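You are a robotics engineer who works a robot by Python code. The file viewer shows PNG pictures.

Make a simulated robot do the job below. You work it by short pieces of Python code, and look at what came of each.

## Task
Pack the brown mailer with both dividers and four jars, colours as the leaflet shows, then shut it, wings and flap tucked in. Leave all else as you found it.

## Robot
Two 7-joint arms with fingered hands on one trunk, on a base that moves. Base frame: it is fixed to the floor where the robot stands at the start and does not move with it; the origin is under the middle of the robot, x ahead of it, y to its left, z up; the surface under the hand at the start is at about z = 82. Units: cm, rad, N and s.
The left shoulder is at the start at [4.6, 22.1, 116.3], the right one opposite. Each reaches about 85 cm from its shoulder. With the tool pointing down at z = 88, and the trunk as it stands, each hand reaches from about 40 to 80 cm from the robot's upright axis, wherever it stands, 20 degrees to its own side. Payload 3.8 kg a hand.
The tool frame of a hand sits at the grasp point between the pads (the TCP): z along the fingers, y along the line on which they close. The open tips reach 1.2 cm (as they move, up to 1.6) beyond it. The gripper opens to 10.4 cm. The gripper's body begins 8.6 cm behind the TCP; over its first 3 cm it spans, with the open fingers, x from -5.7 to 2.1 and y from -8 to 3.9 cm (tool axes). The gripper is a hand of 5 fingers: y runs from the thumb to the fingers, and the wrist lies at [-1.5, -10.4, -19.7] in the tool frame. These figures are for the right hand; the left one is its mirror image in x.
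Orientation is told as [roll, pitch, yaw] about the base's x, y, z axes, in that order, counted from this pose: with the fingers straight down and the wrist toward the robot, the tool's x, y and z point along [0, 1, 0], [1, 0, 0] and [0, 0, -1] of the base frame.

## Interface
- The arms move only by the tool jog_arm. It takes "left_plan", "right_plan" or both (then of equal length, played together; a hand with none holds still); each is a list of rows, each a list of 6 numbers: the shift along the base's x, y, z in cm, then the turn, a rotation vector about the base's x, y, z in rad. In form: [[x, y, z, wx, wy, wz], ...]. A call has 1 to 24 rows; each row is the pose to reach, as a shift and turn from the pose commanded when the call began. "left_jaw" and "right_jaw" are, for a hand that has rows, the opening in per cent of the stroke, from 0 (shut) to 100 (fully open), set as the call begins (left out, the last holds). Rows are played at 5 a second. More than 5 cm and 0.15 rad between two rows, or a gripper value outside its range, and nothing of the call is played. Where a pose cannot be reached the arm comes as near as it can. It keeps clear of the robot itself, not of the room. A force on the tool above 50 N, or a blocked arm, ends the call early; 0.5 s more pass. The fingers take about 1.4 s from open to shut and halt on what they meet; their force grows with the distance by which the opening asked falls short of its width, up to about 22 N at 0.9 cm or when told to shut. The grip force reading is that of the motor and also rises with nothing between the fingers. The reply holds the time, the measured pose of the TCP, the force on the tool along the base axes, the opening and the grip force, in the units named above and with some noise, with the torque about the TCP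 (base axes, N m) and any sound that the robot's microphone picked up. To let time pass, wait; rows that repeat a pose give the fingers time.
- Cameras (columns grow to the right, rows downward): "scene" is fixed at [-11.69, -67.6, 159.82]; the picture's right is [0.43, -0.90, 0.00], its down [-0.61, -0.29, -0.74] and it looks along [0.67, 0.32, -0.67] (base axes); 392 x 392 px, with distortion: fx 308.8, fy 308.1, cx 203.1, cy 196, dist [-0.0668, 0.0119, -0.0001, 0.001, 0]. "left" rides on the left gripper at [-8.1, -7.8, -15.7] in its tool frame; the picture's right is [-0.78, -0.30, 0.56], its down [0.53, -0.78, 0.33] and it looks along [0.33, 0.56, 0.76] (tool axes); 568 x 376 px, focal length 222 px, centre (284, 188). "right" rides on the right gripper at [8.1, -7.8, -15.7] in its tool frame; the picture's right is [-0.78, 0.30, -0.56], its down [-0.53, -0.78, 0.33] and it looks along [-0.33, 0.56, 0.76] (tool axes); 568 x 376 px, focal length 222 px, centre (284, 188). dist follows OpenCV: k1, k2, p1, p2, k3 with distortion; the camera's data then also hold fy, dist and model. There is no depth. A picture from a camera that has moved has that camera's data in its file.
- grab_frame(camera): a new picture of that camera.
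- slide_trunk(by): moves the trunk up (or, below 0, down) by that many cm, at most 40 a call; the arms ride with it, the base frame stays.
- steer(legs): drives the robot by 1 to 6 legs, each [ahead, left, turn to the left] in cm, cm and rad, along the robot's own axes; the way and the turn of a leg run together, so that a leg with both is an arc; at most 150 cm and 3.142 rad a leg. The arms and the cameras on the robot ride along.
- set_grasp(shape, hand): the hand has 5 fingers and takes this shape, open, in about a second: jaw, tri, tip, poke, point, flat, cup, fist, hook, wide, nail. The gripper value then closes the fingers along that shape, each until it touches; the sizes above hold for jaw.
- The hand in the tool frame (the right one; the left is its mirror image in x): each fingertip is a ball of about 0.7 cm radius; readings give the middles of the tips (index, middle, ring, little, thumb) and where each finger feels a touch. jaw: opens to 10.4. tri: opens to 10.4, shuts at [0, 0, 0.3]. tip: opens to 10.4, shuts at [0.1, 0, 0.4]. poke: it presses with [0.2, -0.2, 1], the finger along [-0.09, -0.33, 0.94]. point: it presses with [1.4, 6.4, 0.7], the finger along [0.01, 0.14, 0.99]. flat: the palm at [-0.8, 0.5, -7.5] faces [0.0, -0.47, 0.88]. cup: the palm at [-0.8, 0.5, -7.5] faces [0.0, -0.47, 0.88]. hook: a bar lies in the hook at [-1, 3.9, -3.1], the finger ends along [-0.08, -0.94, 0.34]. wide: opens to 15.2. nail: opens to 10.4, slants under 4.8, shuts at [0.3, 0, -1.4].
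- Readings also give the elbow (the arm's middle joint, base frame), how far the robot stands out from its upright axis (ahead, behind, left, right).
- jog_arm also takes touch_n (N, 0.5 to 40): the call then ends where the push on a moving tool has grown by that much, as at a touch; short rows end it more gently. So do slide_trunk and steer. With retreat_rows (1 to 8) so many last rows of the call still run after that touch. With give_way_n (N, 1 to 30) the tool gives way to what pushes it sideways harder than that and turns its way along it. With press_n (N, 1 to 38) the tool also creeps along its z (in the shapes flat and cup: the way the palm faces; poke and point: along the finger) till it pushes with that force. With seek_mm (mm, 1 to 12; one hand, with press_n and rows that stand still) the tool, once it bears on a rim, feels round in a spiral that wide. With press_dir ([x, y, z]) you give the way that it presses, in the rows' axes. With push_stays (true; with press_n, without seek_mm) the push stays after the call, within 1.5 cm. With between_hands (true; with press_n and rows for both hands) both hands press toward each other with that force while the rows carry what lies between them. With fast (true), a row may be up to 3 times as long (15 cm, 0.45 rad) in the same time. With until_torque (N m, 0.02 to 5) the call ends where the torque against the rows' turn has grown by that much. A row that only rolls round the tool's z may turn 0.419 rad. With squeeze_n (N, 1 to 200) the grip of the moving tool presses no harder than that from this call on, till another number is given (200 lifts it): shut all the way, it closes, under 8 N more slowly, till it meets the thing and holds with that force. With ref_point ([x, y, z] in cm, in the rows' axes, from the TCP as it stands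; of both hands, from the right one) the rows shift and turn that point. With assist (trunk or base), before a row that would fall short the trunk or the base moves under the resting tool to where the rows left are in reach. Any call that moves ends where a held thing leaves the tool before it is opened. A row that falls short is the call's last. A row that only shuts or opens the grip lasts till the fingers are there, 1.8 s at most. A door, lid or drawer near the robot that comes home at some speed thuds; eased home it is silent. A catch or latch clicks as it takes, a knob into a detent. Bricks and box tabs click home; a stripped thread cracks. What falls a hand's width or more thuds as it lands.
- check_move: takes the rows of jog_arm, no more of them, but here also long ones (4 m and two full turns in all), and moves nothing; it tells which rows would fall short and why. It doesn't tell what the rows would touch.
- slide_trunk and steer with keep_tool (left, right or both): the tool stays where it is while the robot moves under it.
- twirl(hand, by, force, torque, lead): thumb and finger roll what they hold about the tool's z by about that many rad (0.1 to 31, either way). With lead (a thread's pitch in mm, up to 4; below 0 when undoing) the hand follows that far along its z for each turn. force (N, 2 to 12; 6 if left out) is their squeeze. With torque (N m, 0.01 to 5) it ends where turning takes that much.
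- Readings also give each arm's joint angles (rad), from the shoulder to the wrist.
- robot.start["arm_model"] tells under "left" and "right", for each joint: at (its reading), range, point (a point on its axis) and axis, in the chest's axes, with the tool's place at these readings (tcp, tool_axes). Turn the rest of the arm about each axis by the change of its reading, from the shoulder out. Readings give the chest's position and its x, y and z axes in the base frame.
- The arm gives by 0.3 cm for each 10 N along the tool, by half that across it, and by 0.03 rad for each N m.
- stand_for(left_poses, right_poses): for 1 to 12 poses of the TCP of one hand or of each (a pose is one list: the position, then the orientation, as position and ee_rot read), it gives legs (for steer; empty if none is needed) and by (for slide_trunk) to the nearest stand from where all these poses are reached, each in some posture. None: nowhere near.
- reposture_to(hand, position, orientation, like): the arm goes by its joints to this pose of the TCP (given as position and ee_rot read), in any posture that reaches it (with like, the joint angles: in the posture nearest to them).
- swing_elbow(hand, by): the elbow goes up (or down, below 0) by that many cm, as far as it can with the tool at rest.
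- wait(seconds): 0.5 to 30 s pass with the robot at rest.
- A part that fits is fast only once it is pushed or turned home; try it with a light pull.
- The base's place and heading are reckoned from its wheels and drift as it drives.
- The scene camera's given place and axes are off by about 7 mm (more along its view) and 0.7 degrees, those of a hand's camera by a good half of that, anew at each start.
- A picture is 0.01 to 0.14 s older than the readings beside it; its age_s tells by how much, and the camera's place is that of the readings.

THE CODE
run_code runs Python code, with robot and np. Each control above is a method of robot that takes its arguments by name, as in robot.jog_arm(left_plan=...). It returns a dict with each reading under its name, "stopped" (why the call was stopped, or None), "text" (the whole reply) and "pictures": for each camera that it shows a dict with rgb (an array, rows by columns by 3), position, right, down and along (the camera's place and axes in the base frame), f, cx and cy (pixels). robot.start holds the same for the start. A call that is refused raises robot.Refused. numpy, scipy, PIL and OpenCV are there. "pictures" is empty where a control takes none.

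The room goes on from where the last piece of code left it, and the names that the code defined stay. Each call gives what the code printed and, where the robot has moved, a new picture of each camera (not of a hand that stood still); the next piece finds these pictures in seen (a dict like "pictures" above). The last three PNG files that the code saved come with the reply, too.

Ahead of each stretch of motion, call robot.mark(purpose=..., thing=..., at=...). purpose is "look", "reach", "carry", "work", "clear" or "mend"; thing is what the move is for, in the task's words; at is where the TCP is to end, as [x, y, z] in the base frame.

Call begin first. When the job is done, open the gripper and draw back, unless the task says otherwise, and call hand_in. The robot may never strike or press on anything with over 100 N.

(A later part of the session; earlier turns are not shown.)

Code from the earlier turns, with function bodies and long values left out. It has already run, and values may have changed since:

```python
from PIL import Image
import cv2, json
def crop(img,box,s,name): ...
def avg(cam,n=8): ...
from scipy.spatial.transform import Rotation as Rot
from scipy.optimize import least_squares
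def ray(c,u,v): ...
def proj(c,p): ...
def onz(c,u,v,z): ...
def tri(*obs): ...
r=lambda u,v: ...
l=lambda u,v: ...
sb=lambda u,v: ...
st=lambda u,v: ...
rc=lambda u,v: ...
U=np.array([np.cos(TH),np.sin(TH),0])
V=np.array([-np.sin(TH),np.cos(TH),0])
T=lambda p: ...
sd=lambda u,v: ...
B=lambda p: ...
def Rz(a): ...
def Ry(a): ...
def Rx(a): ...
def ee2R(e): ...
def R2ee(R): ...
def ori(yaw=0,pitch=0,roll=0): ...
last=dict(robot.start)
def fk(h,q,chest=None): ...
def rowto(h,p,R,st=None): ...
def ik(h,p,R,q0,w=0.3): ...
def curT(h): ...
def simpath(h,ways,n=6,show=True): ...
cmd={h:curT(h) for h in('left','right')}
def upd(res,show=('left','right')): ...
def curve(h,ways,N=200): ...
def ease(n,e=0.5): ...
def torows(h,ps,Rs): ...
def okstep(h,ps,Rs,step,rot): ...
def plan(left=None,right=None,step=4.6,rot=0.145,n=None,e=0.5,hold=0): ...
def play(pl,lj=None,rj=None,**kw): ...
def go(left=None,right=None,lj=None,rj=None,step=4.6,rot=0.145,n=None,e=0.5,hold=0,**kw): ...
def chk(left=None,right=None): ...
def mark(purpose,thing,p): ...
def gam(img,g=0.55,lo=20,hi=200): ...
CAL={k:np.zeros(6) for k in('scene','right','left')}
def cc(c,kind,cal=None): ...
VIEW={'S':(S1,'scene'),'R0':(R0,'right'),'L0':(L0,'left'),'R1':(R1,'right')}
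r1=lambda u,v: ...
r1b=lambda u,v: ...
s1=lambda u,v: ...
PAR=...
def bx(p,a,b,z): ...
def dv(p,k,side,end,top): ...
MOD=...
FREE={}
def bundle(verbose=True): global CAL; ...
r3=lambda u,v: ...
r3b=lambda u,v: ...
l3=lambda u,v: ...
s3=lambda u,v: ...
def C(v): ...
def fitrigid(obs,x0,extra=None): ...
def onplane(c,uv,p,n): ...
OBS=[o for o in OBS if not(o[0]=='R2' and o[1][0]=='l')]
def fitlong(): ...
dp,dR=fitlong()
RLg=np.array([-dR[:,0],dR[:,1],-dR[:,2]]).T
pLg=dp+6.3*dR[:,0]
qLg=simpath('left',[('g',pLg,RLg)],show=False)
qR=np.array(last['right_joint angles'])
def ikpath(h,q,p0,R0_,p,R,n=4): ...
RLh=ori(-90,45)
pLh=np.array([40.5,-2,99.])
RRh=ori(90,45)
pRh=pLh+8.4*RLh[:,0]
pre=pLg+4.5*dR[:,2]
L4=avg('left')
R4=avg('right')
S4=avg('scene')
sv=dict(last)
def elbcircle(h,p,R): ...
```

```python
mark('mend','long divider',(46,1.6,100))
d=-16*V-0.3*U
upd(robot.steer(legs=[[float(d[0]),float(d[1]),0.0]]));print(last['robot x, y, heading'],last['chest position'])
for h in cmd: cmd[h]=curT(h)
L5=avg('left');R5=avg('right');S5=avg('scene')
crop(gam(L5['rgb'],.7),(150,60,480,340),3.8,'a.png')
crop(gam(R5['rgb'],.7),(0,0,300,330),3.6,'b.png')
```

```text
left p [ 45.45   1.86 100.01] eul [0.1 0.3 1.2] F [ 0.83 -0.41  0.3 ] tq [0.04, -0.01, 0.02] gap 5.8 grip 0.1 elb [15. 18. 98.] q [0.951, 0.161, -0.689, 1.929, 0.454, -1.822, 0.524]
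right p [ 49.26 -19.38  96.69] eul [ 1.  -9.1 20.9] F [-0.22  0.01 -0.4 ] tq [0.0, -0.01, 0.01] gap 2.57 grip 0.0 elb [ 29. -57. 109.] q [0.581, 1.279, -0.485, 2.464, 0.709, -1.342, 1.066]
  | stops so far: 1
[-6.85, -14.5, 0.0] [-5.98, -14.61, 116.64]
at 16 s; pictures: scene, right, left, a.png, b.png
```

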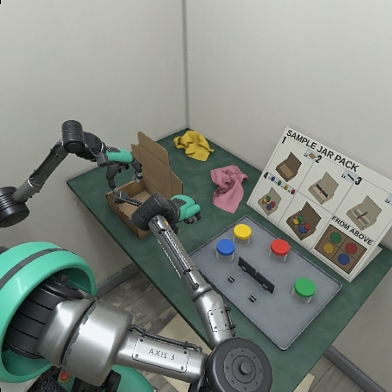

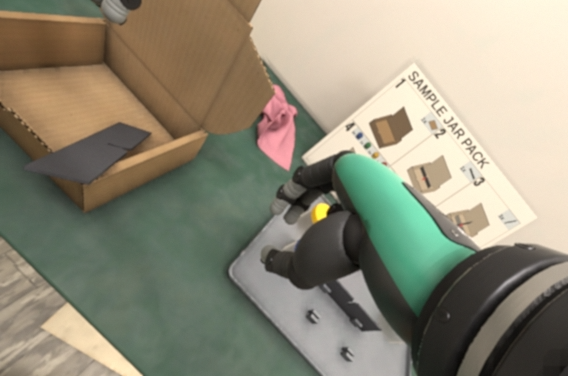

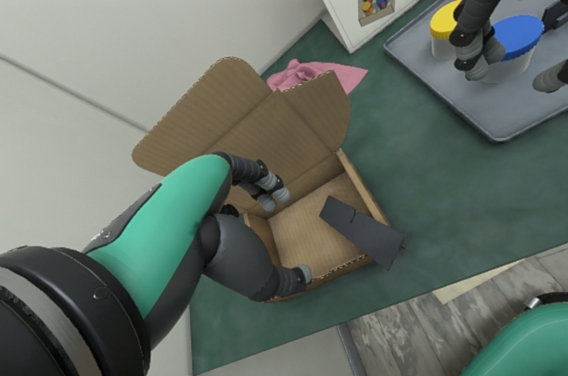

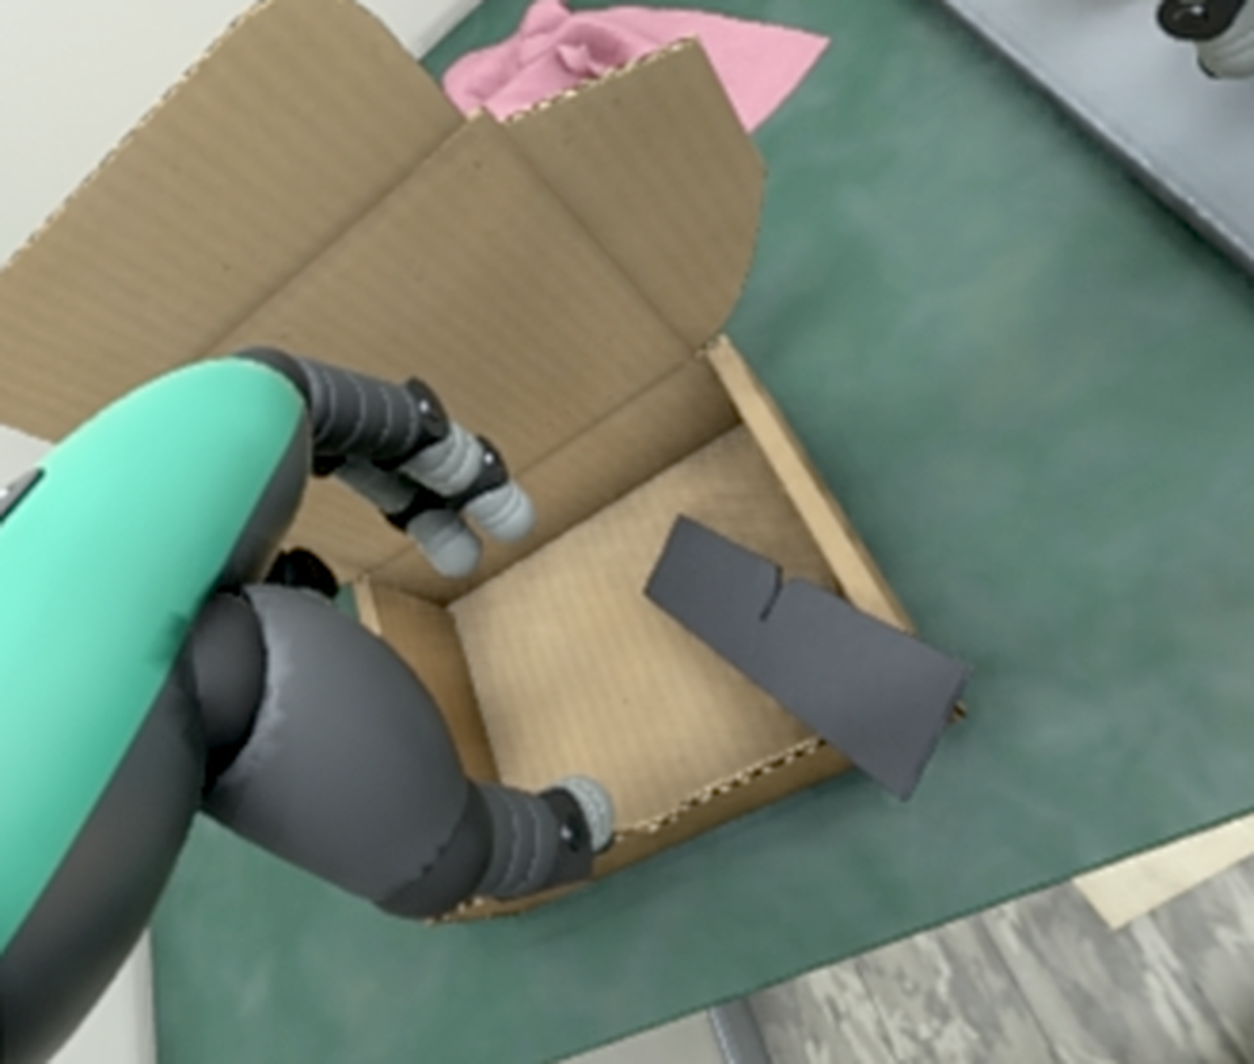

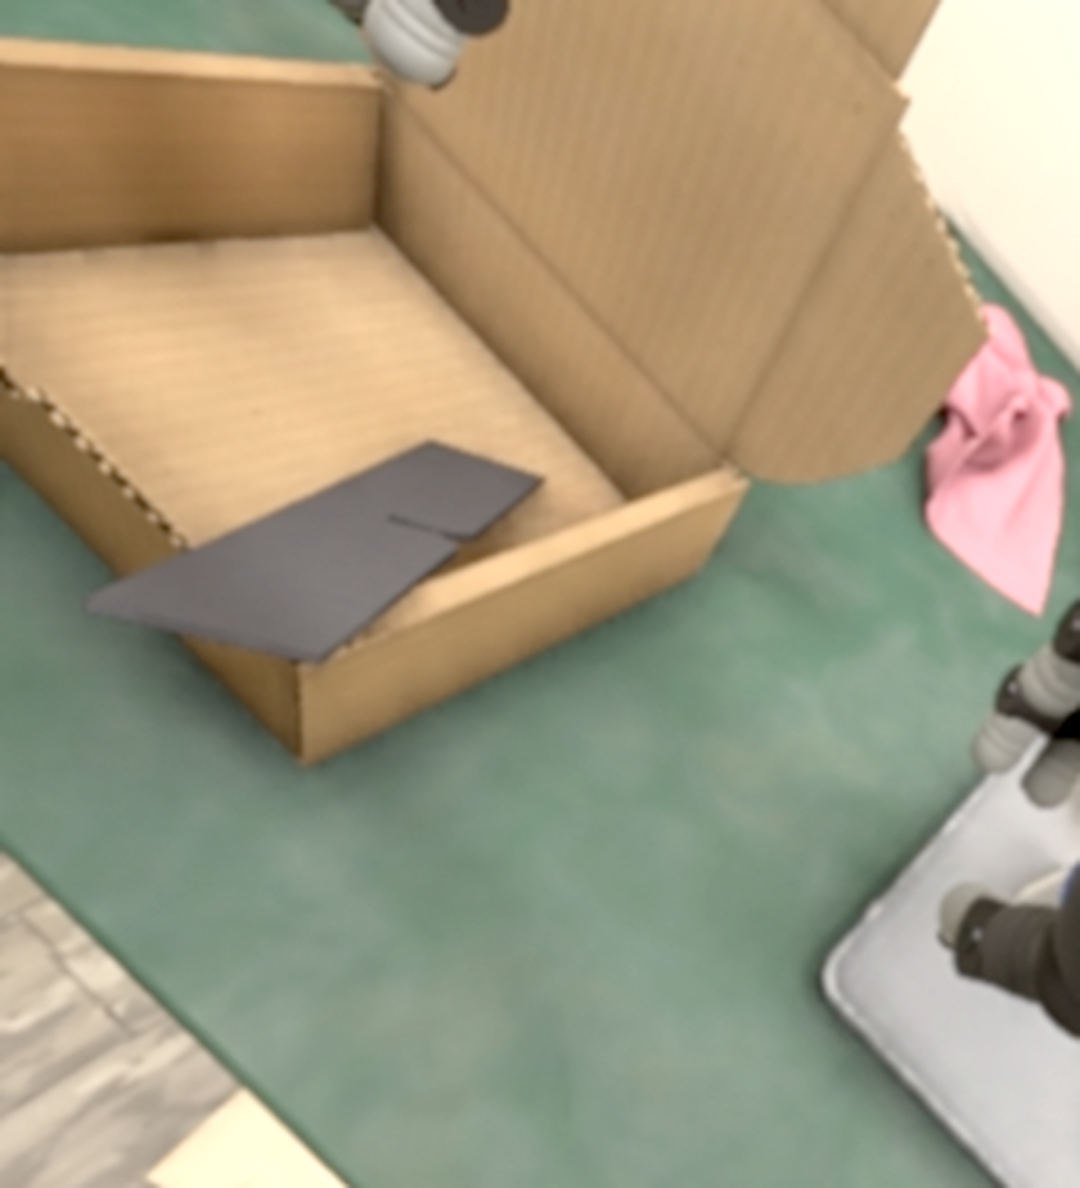

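```python
OLD={'R0','L0','R1','R2','R3','L3','R4','L4'};ODO=np.zeros(3);VOFF={}
def cv_(v,cal=None,odo=None,vo=None):
    c=cc(*VIEW[v],cal);odo=ODO if odo is None else odo;vo=VOFF if vo is None else vo
    if v in OLD:
        R=Rz(odo[2]);c['position']=R@(c['position']-[50,0,0])+[50+odo[0],odo[1],0]
        for k in('right','down','along'): c[k]=R@c[k]
    if v in vo: c['position']=c['position']+vo[v]
    return c
C=cv_
def bundle(verbose=True):
    global CAL,ODO,VOFF
    names=sorted({n for _,n,_ in OBS if n not in MOD});used=sorted({v for v,_,_ in OBS});hv=[v for v in used if VIEW[v][1]!='scene']
    for n in names:
        if n not in FREE: FREE[n]=tri(*[(C(v),uv) for v,m,uv in OBS if m==n])[0]
    ks=list(PAR);x0=np.r_[CAL['scene'],CAL['right'],CAL['left'],ODO,[PAR[k] for k in ks],np.ravel([FREE[n] for n in names]),np.ravel([VOFF.get(v,np.zeros(3)) for v in hv])]
    sig=np.r_[[.5,.5,.9,.009,.009,.009],[.25,.25,.4,.005,.005,.005],[.25,.25,.4,.005,.005,.005],[.4,.4,.4]]
    p0=dict(PAR);a=21+len(ks);b=a+3*len(names)
    def un(x): return dict(scene=x[:6],right=x[6:12],left=x[12:18]),x[18:21],dict(zip(ks,x[21:a])),dict(zip(names,x[a:b].reshape(-1,3))),dict(zip(hv,x[b:].reshape(-1,3)))
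    def f(x):
        cal,odo,p,fr,vo=un(x);cs={v:cv_(v,cal,odo,vo) for v in used}
        e=[(proj(cs[v],MOD[n](p) if n in MOD else fr[n])-uv)/.5 for v,n,uv in OBS]
        return np.r_[np.ravel(e),x[:21]/sig,(p['ft']-.33)/.05,[(p[k]-p0[k])/5 for k in ks],x[b:]/.06]
    s=least_squares(f,x0,loss='soft_l1',max_nfev=25);CAL,ODO,p,fr,VOFF=un(s.x);PAR.update(p);FREE.update(fr)
    e=s.fun[:2*len(OBS)].reshape(-1,2)*.5
    if verbose:
        print('rms',np.sqrt((e**2).mean()),[(o[:2],x.round(1)) for o,x in zip(OBS,e) if np.abs(x).max()>1.2]);print('odo',ODO)
        print({k:(v[:3].round(2),np.degrees(v[3:]).round(2)) for k,v in CAL.items()});print({k:round(float(v),2) for k,v in PAR.items()});print({n:FREE[n] for n in names})
VIEW.update(R5=(R5,'right'),L5=(L5,'left'))
MOD['BRf']=lambda p:bx(p,p['hd']-p['ft'],-p['hw']+p['wt'],p['zt']+p['ft'])
MOD['FLf']=lambda p:bx(p,-p['hd']+p['ft'],p['hw']-p['wt'],p['zt']+p['ft'])
l4=lambda u,v:(180+u/4.5,100+v/4.5);r4=lambda u,v:(100+u/4,100+v/4);l5=lambda u,v:(150+u/3.8,60+v/3.8);r5=lambda u,v:(u/3.6,v/3.6)
OBS+=[('L4','BLt',l4(618,289)),('L4','FLt',l4(838,723)),('L4','BLf',l4(716,345)),('L4','BRf',l4(1203,45)),('L4','spot',l4(1037,437)),('L4','wL1',l4(292,200)),('L4','A',l4(1048,293)),('L4','Bc',l4(1103,176)),
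('R4','BLt',r4(340,51)),('R4','BLf',r4(305,180)),('R4','BRf',r4(622,524)),('R4','spot',r4(180,545)),('R4','A',r4(392,444)),('R4','Bc',r4(502,470)),('R4','Cc',r4(281,914)),('R4','D',r4(489,922)),
('L5','BRt',l5(724,335)),('L5','BLf',l5(447,606)),('L5','spot',l5(625,702)),('L5','A',l5(643,594)),('L5','Bc',l5(680,514)),('L5','Cc',l5(906,802)),('L5','D',l5(973,668)),('L5','wR1',l5(696,37)),('L5','wR2',l5(768,172)),('L5','ptip',l5(831,39)),('L5','FRt',l5(967,714)),('L5','lidTR',l5(483,108)),
('R5','BLf',r5(375,224)),('R5','spot',r5(257,412)),('R5','A',r5(429,440)),('R5','Bc',r5(545,479)),('R5','Cc',r5(84,607)),('R5','D',r5(320,661)),('R5','BRt',r5(750,482)),('R5','FRb',r5(305,768)),('R5','BRb',r5(697,574)),('R5','wR1',r5(990,335)),('R5','wR2',r5(902,457)),('R5','ptip',r5(1042,617)),('R5','lidTR',r5(909,100)),('R5','tFL',r5(820,980)),
('R3','A',r3b(211,191)),('R3','D',r3b(741,997)),('L3','A',l3(768,417)),('L3','Bc',l3(945,285))]
bundle()
A_,B_,C_,D_=[FREE[k] for k in('A','Bc','Cc','D')]
X=C_+D_-A_-B_;print(np.linalg.norm(X)/2);X/=np.linalg.norm(X);Y=B_+D_-A_-C_;print(np.linalg.norm(Y)/2);Y-=X*(X@Y);Y/=np.linalg.norm(Y);dR=np.array([X,Y,np.cross(X,Y)]).T;dp=(A_+B_+C_+D_)/4
print(dp,dR,(C_+D_)/2)
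```

```text
rms 1.931647801704215 [(('R0', 'BRb'), array([-1.4,  0.9])), (('R4', 'spot'), array([ 13.6, -23.3])), (('L5', 'wR2'), array([ 0. , -1.3])), (('L5', 'FRt'), array([-6.2, -5. ])), (('R5', 'wR2'), array([-1.3,  0.6]))]
odo [-0.23 -0.01 -0.  ]
{'scene': (array([-0.65,  0.08,  1.4 ]), array([-0.11, -0.03, -0.26])), 'right': (array([-0.02, -0.19, -0.02]), array([-0.15,  0.06,  0.12])), 'left': (array([ 0.09, -0.2 ,  0.01]), array([-0.03,  0.25, -0.05]))}
{'bu': 50.34, 'bv': 4.92, 'ba': 0.12, 'hw': 9.92, 'hd': 7.51, 'zt': 82.11, 'H': 6.16, 'wt': 1.1, 'ft': 0.49, 'lu': 54.24, 'lv': -38.79, 'll': 8.1, 'su': 59.72, 'sv': -38.87, 'sl': 6.37, 'dz0': 82.02, 'dh': 3.81, 'dt': 0.29, 'da': 0.08}
{'A': array([52.73,  3.96, 82.42]), 'Bc': array([54.93,  0.76, 82.96]), 'Cc': array([40.51, -2.89, 90.07]), 'D': array([42.71, -6.13, 90.76]), 'lidTR': array([ 57.95,  -3.67, 102.6 ]), 'ptip': array([ 73.98, -16.49,  81.93]), 'spot': array([48.87,  6.69, 82.15]), 'tBL': array([ 75.84, -20.59,  82.77]), 'tFL': array([ 49.44, -20.68,  82.71]), 'wL1': array([ 57.5 ,  18.91, 100.13]), 'wR1': array([57.98, -9.03, 99.98]), 'wR2': array([57.65, -9.1 , 94.69]), 'ytip': array([87.39, 13.21, 81.55])}
16.002242671026785
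3.9494626876512307
[47.72 -1.07 86.55] [[-0.76  0.56  0.33]
 [-0.43 -0.82  0.39]
 [ 0.48  0.16  0.86]] [41.61 -4.51 90.41]
at 16 s; pictures: none, as the robot has not moved
```

```python
OBS=[o for o in OBS if o[:2] not in(('R4','spot'),('L5','FRt'))]+[('L5','FRb',l5(967,714))]
bundle()
A_,B_,C_,D_=[FREE[k] for k in('A','Bc','Cc','D')]
X=C_+D_-A_-B_;X/=np.linalg.norm(X);Y=B_+D_-A_-C_;Y-=X*(X@Y);Y/=np.linalg.norm(Y);dR=np.array([X,Y,np.cross(X,Y)]).T
RLg=np.array([-dR[:,0],dR[:,1],-dR[:,2]]).T; pLg=(C_+D_)/2-1.9*X-0.1*dR[:,2];print(pLg)
pre=pLg+3*dR[:,2]
mark('mend','long divider',pLg)
go(left=[(pLg+6*dR[:,2]+[0,0,.5],Rot.from_rotvec(-.15*Rot.from_matrix(RLg@cmd['left'][1].T).as_rotvec()).as_matrix()@RLg),(pre,RLg)],right=[(pRh-11*RRh[:,2]+np.array([0,-5,-1]),RRh)],lj=54)
L6=avg('left');R6=avg('right');VIEW.update(R6=(R6,'right'),L6=(L6,'left'))
def overlay(v,pts,box,s,name,lines=(),g=.7):
    im=np.array(crop(gam(VIEW[v][0]['rgb'],g),box,s,name));c=C(v)
    f=lambda p:tuple(int(round(x)) for x in (proj(c,p)-box[:2])*s)
    for p in pts: cv2.circle(im,f(p),4,(255,0,0),1)
    for a,b in lines: cv2.line(im,f(a),f(b),(255,0,0),1)
    Image.fromarray(im).save(name)
overlay('L6',[A_,B_,C_,D_],(180,100,420,330),5,'a.png')
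```

```text
rms 0.33358188472047207 [(('R0', 'BRb'), array([-1.4,  0.9])), (('L5', 'wR2'), array([-0.1, -1.4]))]
odo [-0.2  -0.    0.02]
{'scene': (array([-0.63,  0.08,  1.4 ]), array([-0.07, -0.03, -0.27])), 'right': (array([-0.03, -0.18, -0.03]), array([-0.09,  0.11,  0.16])), 'left': (array([ 0.06, -0.22, -0.03]), array([-0.02,  0.21, -0.06]))}
{'bu': 50.4, 'bv': 4.95, 'ba': 0.2, 'hw': 9.91, 'hd': 7.5, 'zt': 82.14, 'H': 6.16, 'wt': 1.09, 'ft': 0.5, 'lu': 54.31, 'lv': -38.76, 'll': 8.11, 'su': 59.8, 'sv': -38.84, 'sl': 6.38, 'dz0': 82.01, 'dh': 3.81, 'dt': 0.29, 'da': 0.09}
{'A': array([52.77,  3.98, 82.46]), 'Bc': array([54.97,  0.79, 82.99]), 'Cc': array([40.53, -2.87, 90.09]), 'D': array([42.74, -6.12, 90.75]), 'lidTR': array([ 57.98,  -3.65, 102.64]), 'ptip': array([ 74.02, -16.46,  81.99]), 'spot': array([48.93,  6.71, 82.21]), 'tBL': array([ 75.91, -20.55,  82.8 ]), 'tFL': array([ 49.51, -20.66,  82.68]), 'wL1': array([ 57.54,  18.93, 100.17]), 'wR1': array([ 58.  ,  -9.02, 100.02]), 'wR2': array([57.68, -9.09, 94.74]), 'ytip': array([87.45, 13.27, 81.6 ])}
[43.05 -3.72 89.42]
left p [44.04 -2.51 92.03] eul [-29.3  -8.8 -56. ] F [ 0.03 -0.32 -0.1 ] tq [0.01, 0.0, 0.01] gap 5.67 grip 0.0 elb [14. 19. 98.] q [0.948, 0.202, -0.663, 1.335, 1.513, -1.546, -0.49]
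right p [ 48.83 -14.74 105.72] eul [ -0.1 -44.9  90.3] F [ 0.56 -0.3   0.2 ] tq [0.01, -0.01, -0.02] gap 2.57 grip 0.0 elb [ 29. -54. 130.] q [-0.199, 2.159, -0.093, 2.018, 0.789, 0.85, 0.859]
  | left joints allow a turn about the tool's z of: [0.873, -3.142]
  | right joints allow a turn about the tool's z of: [0.873, -6.283]
  | stops so far: 1
at 19 s; pictures: scene, right, left, a.png
```

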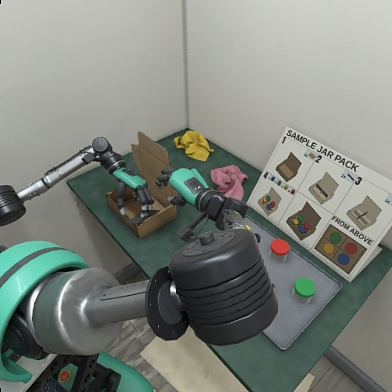

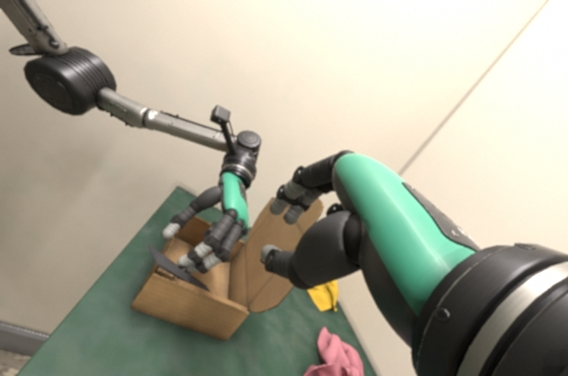

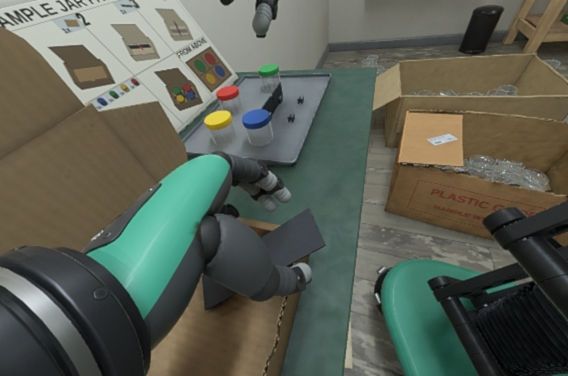

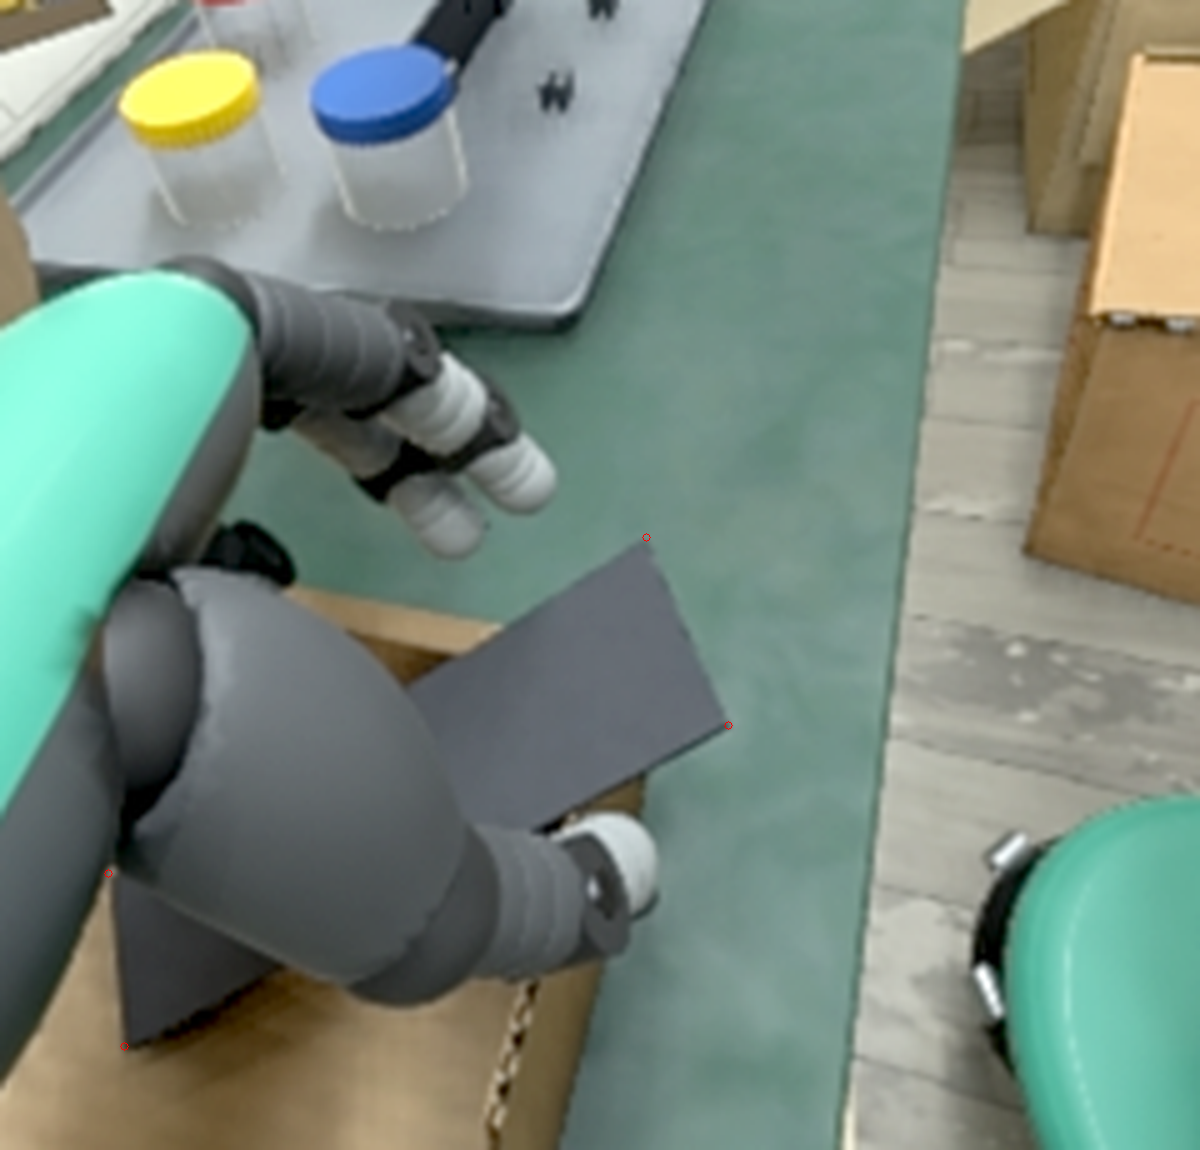

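```python
pLg=(C_+D_)/2-1.9*X-0.02*dR[:,2]
go(left=[(pLg,RLg)],step=1.3,lj=50)
go(left=[cmd['left']],lj=0,n=1,squeeze_n=5);print(last['left_fingertips'])
L7=avg('left');R7=avg('right');VIEW.update(R7=(R7,'right'),L7=(L7,'left'))
overlay('L7',[A_,B_,C_,D_],(180,130,380,330),5,'a.png')
overlay('R7',[A_,B_,C_,D_],(120,180,280,340),7,'b.png')
```

```text
left p [43.08 -3.61 89.55] eul [-29.3  -8.8 -56. ] F [0.72 0.09 0.2 ] tq [-0.03, 0.01, -0.01] gap 5.13 grip 0.1 elb [13. 18. 97.] q [0.887, 0.209, -0.682, 1.372, 1.489, -1.51, -0.501]
  | left joints allow a turn about the tool's z of: [1.047, -3.142]
  | stops so far: 1
left p [43.1  -3.6  89.54] eul [-29.3  -8.8 -56. ] F [ 0.03 -0.32  0.2 ] tq [0.02, 0.01, -0.03] gap 3.08 grip 4.7 elb [13. 18. 97.] q [0.887, 0.209, -0.682, 1.372, 1.489, -1.508, -0.501]
  | left_mean force: [-0.22, -0.07, 0.2]
  | left_touch: [[-0.86, 1.91, -0.15], [0.99, 2.05, -0.06], -, -, [-0.02, -2.14, -0.49]]
  | right_mean force: [0.06, -0.01, 0.07]
  | left joints allow a turn about the tool's z of: [1.047, -3.142]
  | stops so far: 1
[[-0.87, 2.11, 0.38], [0.96, 2.22, 0.17], [2.53, -0.72, -5.9], [3.64, -0.76, -6.47], [0.07, -2.4, 0.29]]
at 21 s; pictures: scene, left, a.png, b.png
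```

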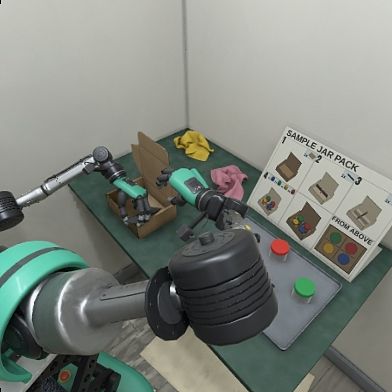

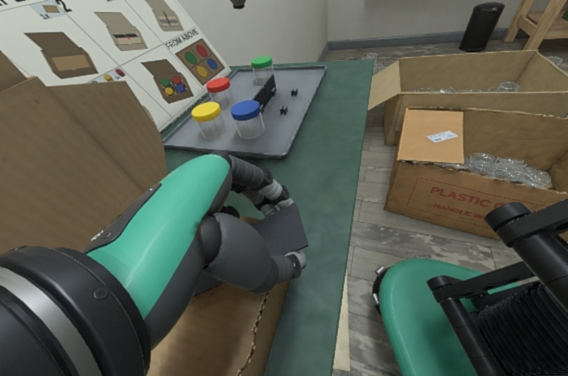

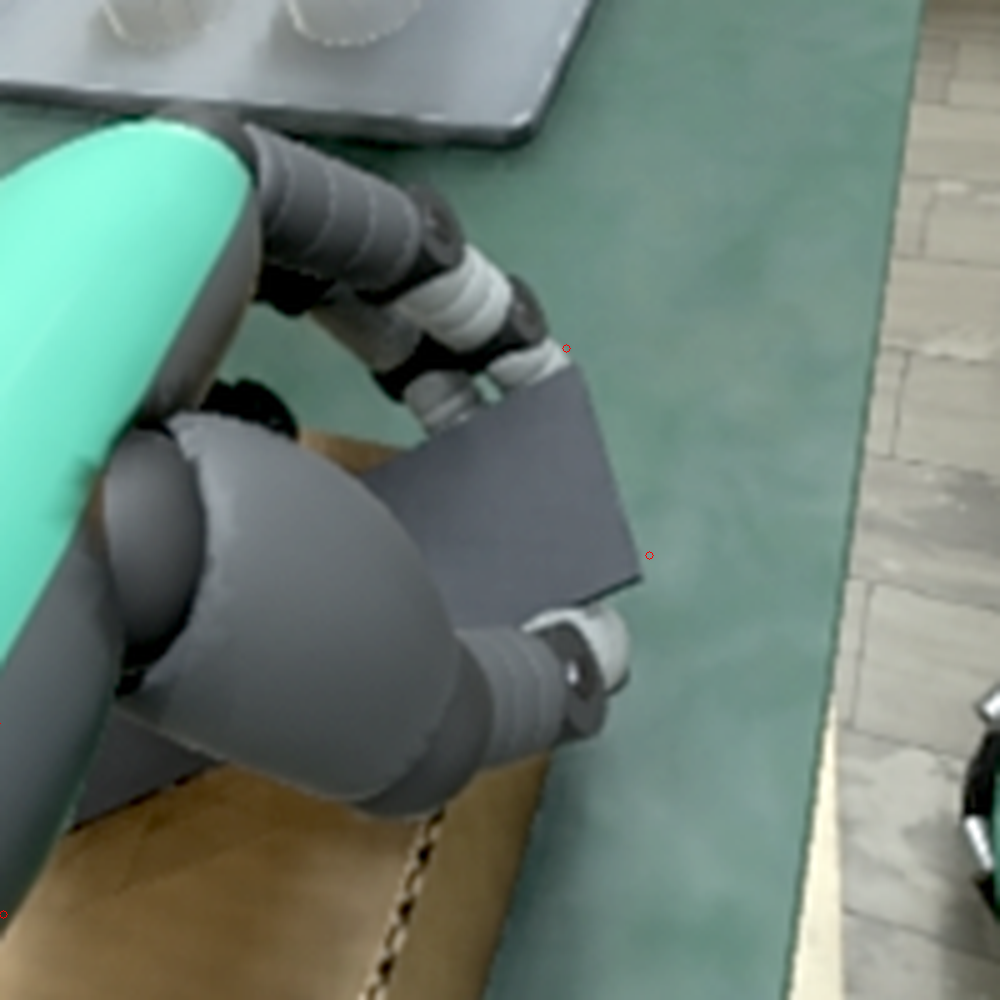

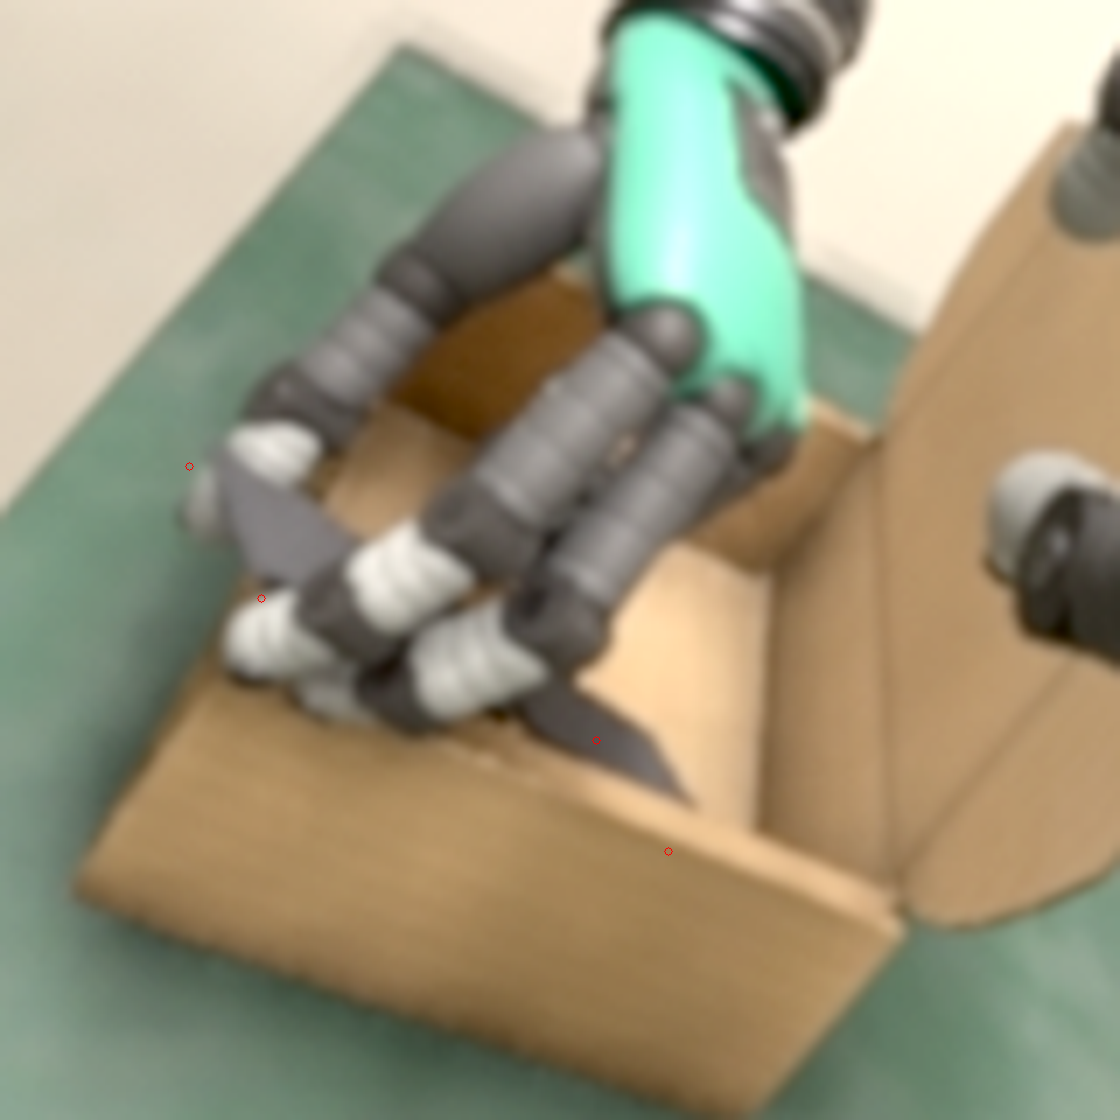

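```python
mark('mend','long divider',pLh)
p0,R0_=cmd['left'];Rm=Rot.from_rotvec(.55*Rot.from_matrix(RLh@R0_.T).as_rotvec()).as_matrix()@R0_
go(left=[(p0+[0,0,2],Rot.from_rotvec(.15*Rot.from_matrix(RLh@R0_.T).as_rotvec()).as_matrix()@R0_),(p0+[-.8,.5,4.5],Rm)],step=1.8,rot=.1);print(last['left_fingertips'])
L8=avg('left');R8=avg('right');VIEW.update(R8=(R8,'right'),L8=(L8,'left'))
overlay('L8',[],(160,130,380,350),5,'a.png')
overlay('R8',[],(110,150,290,330),6,'b.png')
```

```text
left p [42.37 -3.18 94.07] eul [-17.5 -30.8 -70.5] F [ 0.39 -0.16  0.1 ] tq [0.02, 0.01, 0.0] gap 2.84 grip 5.1 elb [12. 19. 95.] q [0.801, 0.216, -0.529, 1.44, 1.688, -1.529, -0.887]
  | left_touch: [[-0.9, 1.86, -0.2], [0.77, 2.01, -0.42], -, -, [-0.07, -2.16, -0.58]]
  | left joints allow a turn about the tool's z of: [1.92, -4.189]
  | stops so far: 1
[[-0.87, 2.11, 0.38], [0.88, 1.95, 0.36], [2.52, -0.56, -6.22], [3.61, -0.62, -6.91], [0.07, -2.4, 0.29]]
at 23 s; pictures: scene, left, a.png, b.png
```

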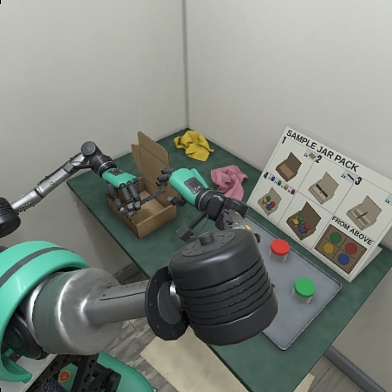

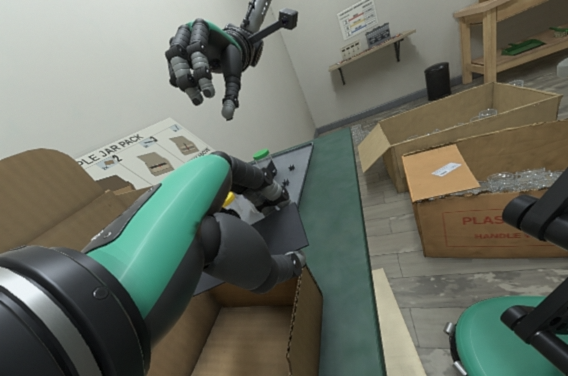

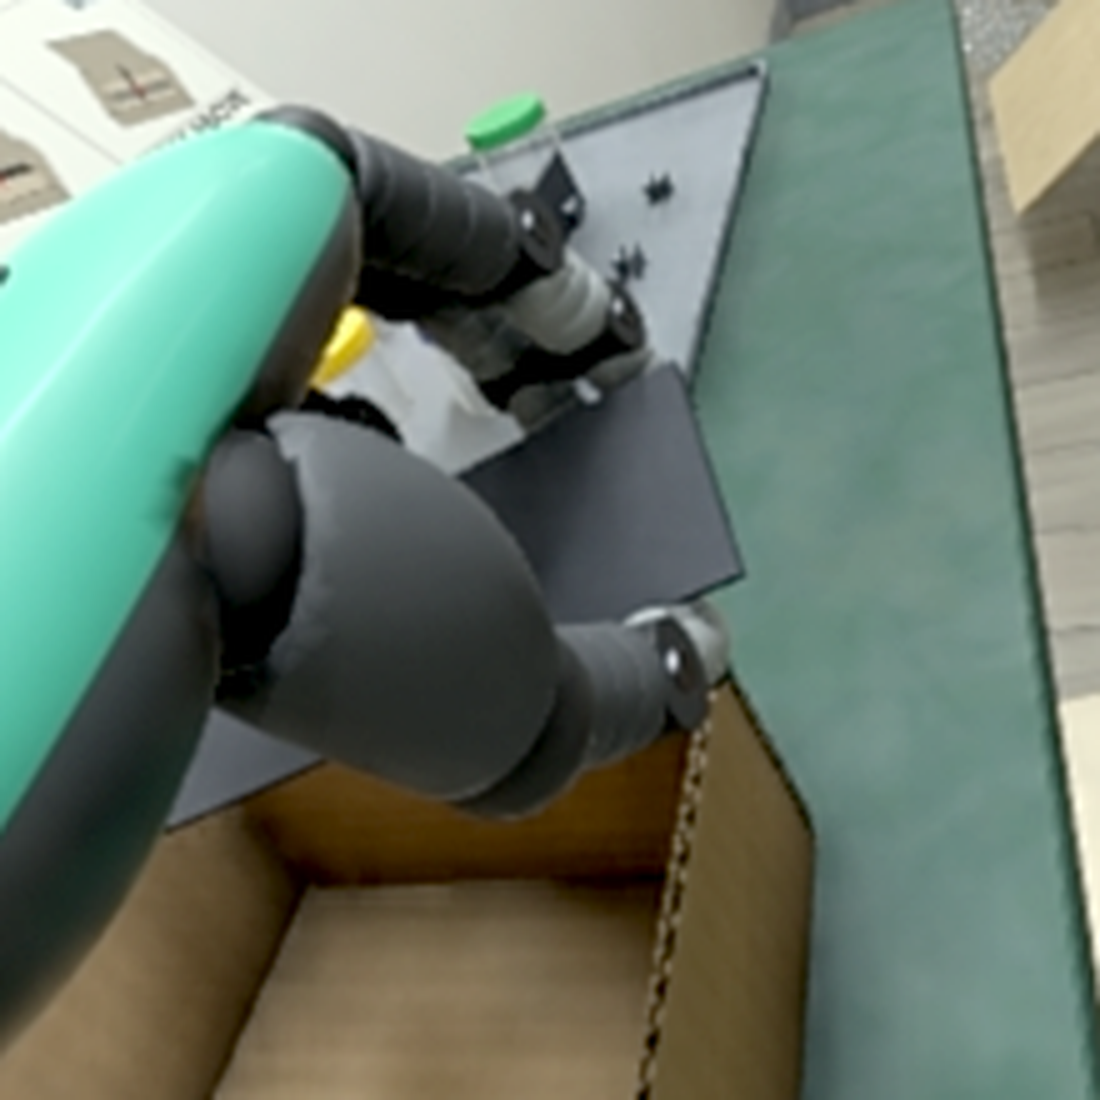

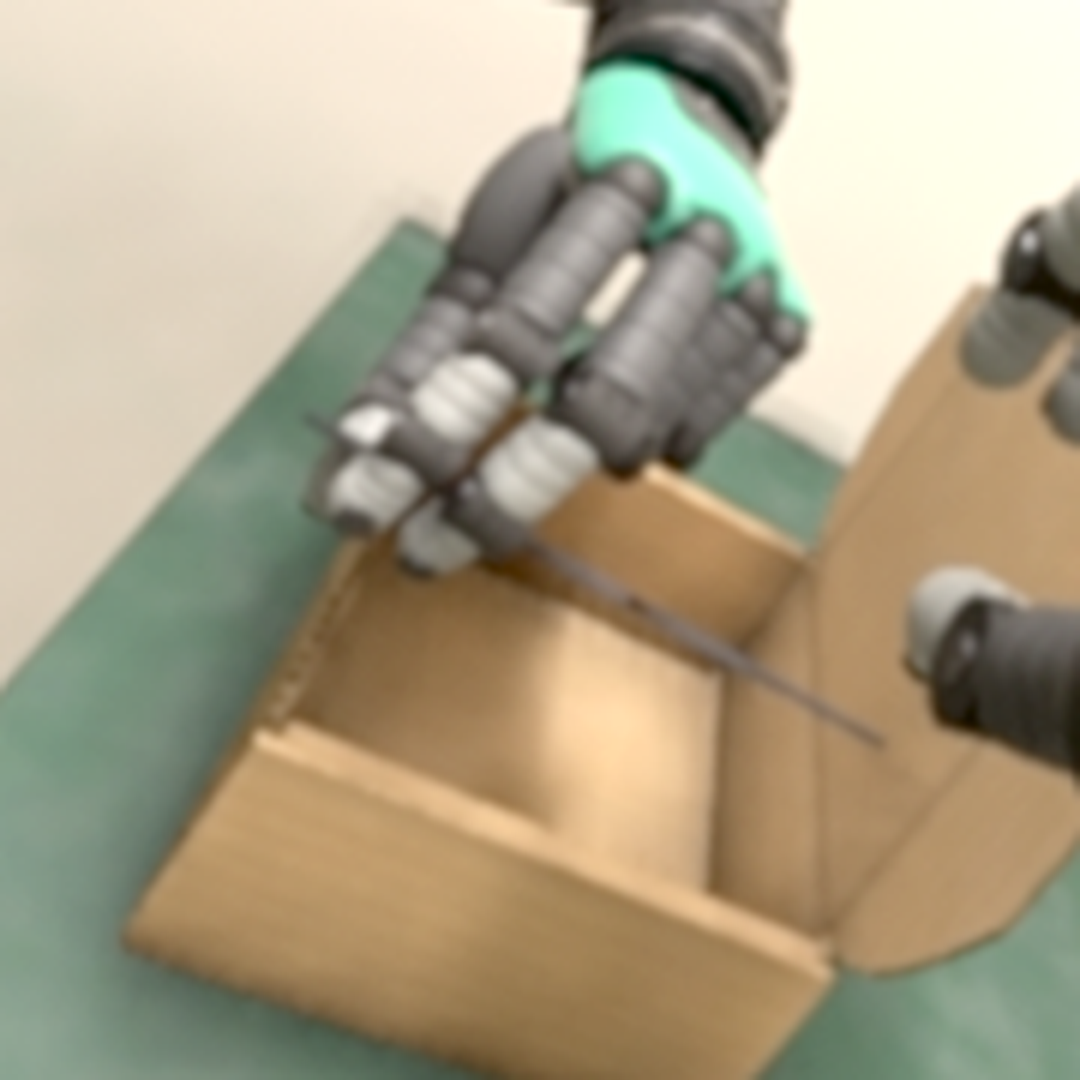

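```python
def fitplate(pts,lines,p0,R0_,verbose=True):
    def f(x):
        p=x[:3];R=Rot.from_rotvec(x[3:]).as_matrix()@R0_;e=[]
        for v,q,uv in pts: e+=list(proj(C(v) if isinstance(v,str) else v,p+R@np.array(q))-uv)
        for v,a,b,uv in lines:
            c=C(v) if isinstance(v,str) else v
            a_=proj(c,p+R@np.array(a));b_=proj(c,p+R@np.array(b));t=(b_-a_)/np.linalg.norm(b_-a_);d=np.array(uv)-a_;e.append(t[0]*d[1]-t[1]*d[0])
        return np.r_[e,x[3:]*.5]
    s=least_squares(f,np.r_[p0,0,0,0],loss='soft_l1')
    if verbose: print('res',s.fun[:-3].round(1),'sd',np.sqrt(np.diag(np.linalg.inv(s.jac.T@s.jac)))*.4*np.array([1,1,1,57,57,57]))
    return s.x[:3],Rot.from_rotvec(s.x[3:]).as_matrix()@R0_
LL=8.1;DH=3.82;h2=DH/2
l8=lambda u,v:(160+u/5,130+v/5);r8=lambda u,v:(110+u/6,150+v/6)
pl,Rl=curT('left')
p8,Rp8=fitplate([('L8',(LL,h2,.15),l8(677,362)),('L8',(LL,-h2,.15),l8(744,574)),('R8',(LL,-h2,0),r8(305,417)),('R8',(-LL,h2,0),r8(884,746)),('R8',(0,h2,0),r8(637,602))],
 [('L8',(LL,-h2,.15),(-LL,-h2,.15),l8(168,828)),('L8',(LL,-h2,.15),(-LL,-h2,.15),l8(320,762)),('L8',(LL,h2,.15),(-LL,h2,.15),l8(460,478))],pl+6.2*Rl[:,0],np.array([-Rl[:,0],Rl[:,1],-Rl[:,2]]).T)
pin=Rl.T@(p8-pl);Rin=Rl.T@Rp8;print(pin,Rin, p8,Rp8)
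for q in[(6.2,-h2,0),(7.1,h2,0),(5.3,h2,0)]: print(pin+Rin@np.array(q))
def rect(p,R,L):
    c=[p+R@np.array([a*L,b*h2,0]) for a,b in((1,1),(1,-1),(-1,-1),(-1,1))];return [(c[i],c[(i+1)%4]) for i in range(4)]
overlay('R8',[],(110,150,290,330),6,'b.png',rect(p8,Rp8,LL))
```

```text
res [-0.2  0.4  0.1  0.2 -1.2 -0.7 -0.7 -0.2  1.2  0.9 -0.  -0.2 -0.4] sd [0.03 0.04 0.03 1.12 0.24 0.3 ]
[ 5.99 -0.03 -0.92] [[-1.   -0.06 -0.07]
 [-0.06  1.    0.01]
 [ 0.07  0.01 -1.  ]] [48.16 -1.61 93.26] [[-0.97  0.23  0.05]
 [-0.16 -0.83  0.54]
 [ 0.17  0.52  0.84]]
[-0.07 -2.31 -0.48]
[-1.19  1.45 -0.37]
[ 0.6   1.56 -0.51]
at 23 s; pictures: b.png
```

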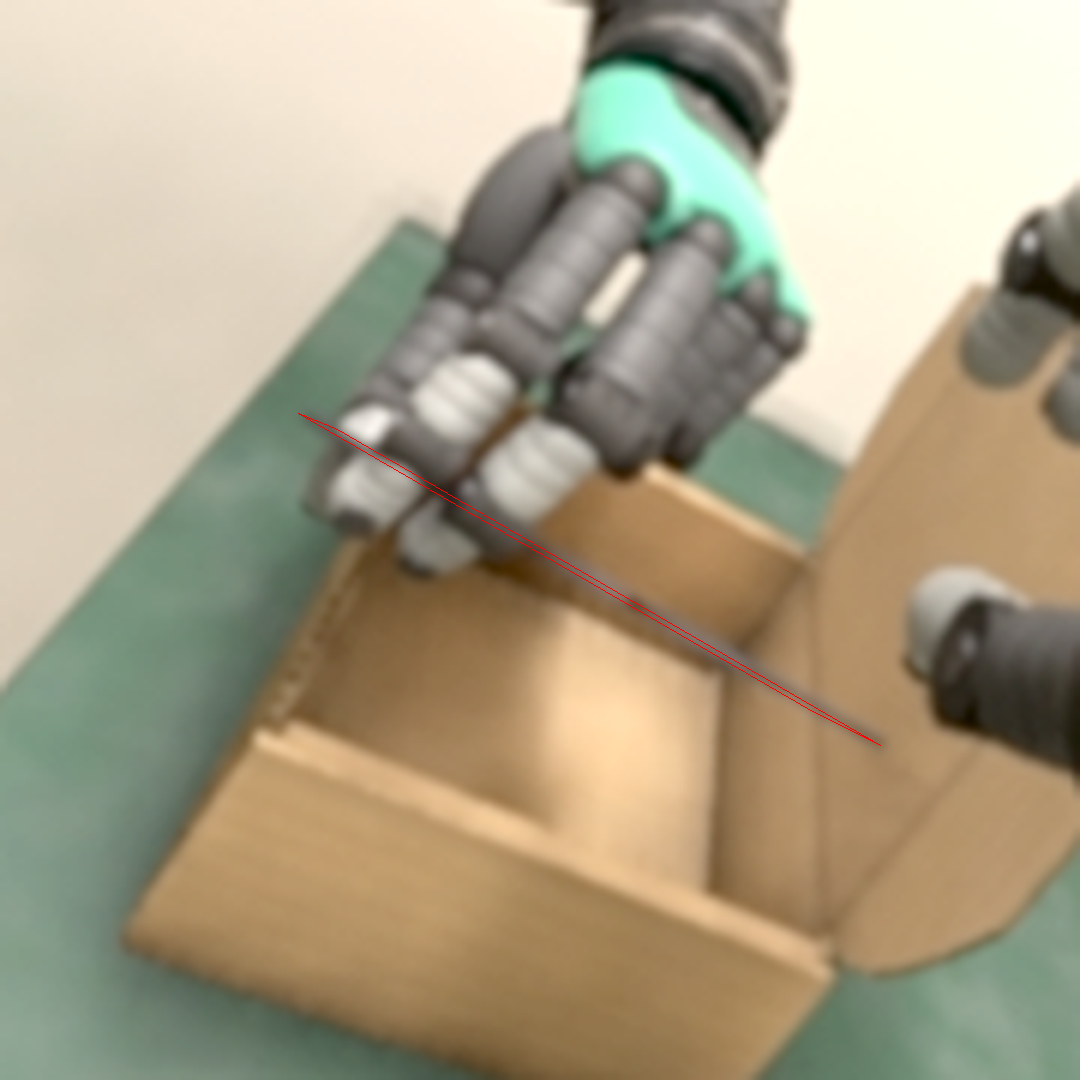

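```python
Rp=np.array([[-1,0,0],[0,-.7071,.7071],[0,.7071,.7071]]).T;Rp=Rot.from_matrix(Rp).as_matrix();pp=np.array([46.5,-3.5,96.5])
RLh=Rp@Rin.T;pLh=pp-RLh@pin
def gripR(pp,Rp,X,Y): return pp+Rp@np.array([X,Y,0]),np.array([Rp[:,0],Rp[:,2],-Rp[:,1]]).T
pRh,RRh=gripR(pp,Rp,-2.0,0.2);print(pLh,pRh,RRh)
mark('mend','long divider',pRh)
go(left=[(pLh,RLh)],right=[(pRh-4*RRh[:,2],RRh)],step=2.5);print(last['left_fingertips'])
L9=avg('left');R9=avg('right');VIEW.update(R9=(R9,'right'),L9=(L9,'left'))
pl,Rl=curT('left');p9=pl+Rl@pin;Rp9=Rl@Rin
overlay('L9',[],(120,60,380,330),4.4,'a.png',rect(p9,Rp9,LL))
overlay('R9',[],(130,140,340,310),6,'b.png',rect(p9,Rp9,LL))
```

```text
[40.47 -4.11 96.45] [48.5  -3.64 96.64] [[-1.    0.   -0.  ]
 [ 0.    0.71  0.71]
 [ 0.    0.71 -0.71]]
left p [40.32 -4.   96.48] eul [ -8.1 -45.3 -85.1] F [-0.35  0.07 -0.1 ] tq [-0.03, 0.01, 0.0] gap 2.83 grip 5.1 elb [11. 18. 95.] q [0.757, 0.206, -0.492, 1.424, 1.904, -1.578, -1.14]
right p [48.45 -6.15 99.63] eul [  0.  -44.8  90.1] F [0.83 0.35 0.4 ] tq [-0.01, -0.01, -0.03] gap 2.57 grip 0.1 elb [ 36. -49. 126.] q [-0.723, 2.197, 0.365, 1.969, 0.986, 0.674, 0.599]
  | left_touch: [[-1.01, 1.92, -0.31], [0.79, 2.0, -0.37], -, -, [-0.12, -2.16, -0.5]]
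  | left joints allow a turn about the tool's z of: [1.745, -4.014]
  | right joints allow a turn about the tool's z of: [0.524, -4.887]
  | stops so far: 1
[[-0.87, 2.11, 0.38], [0.88, 1.95, 0.36], [2.52, -0.56, -6.22], [3.61, -0.62, -6.91], [0.07, -2.4, 0.29]]
at 25 s; pictures: scene, right, left, a.png, b.png
```

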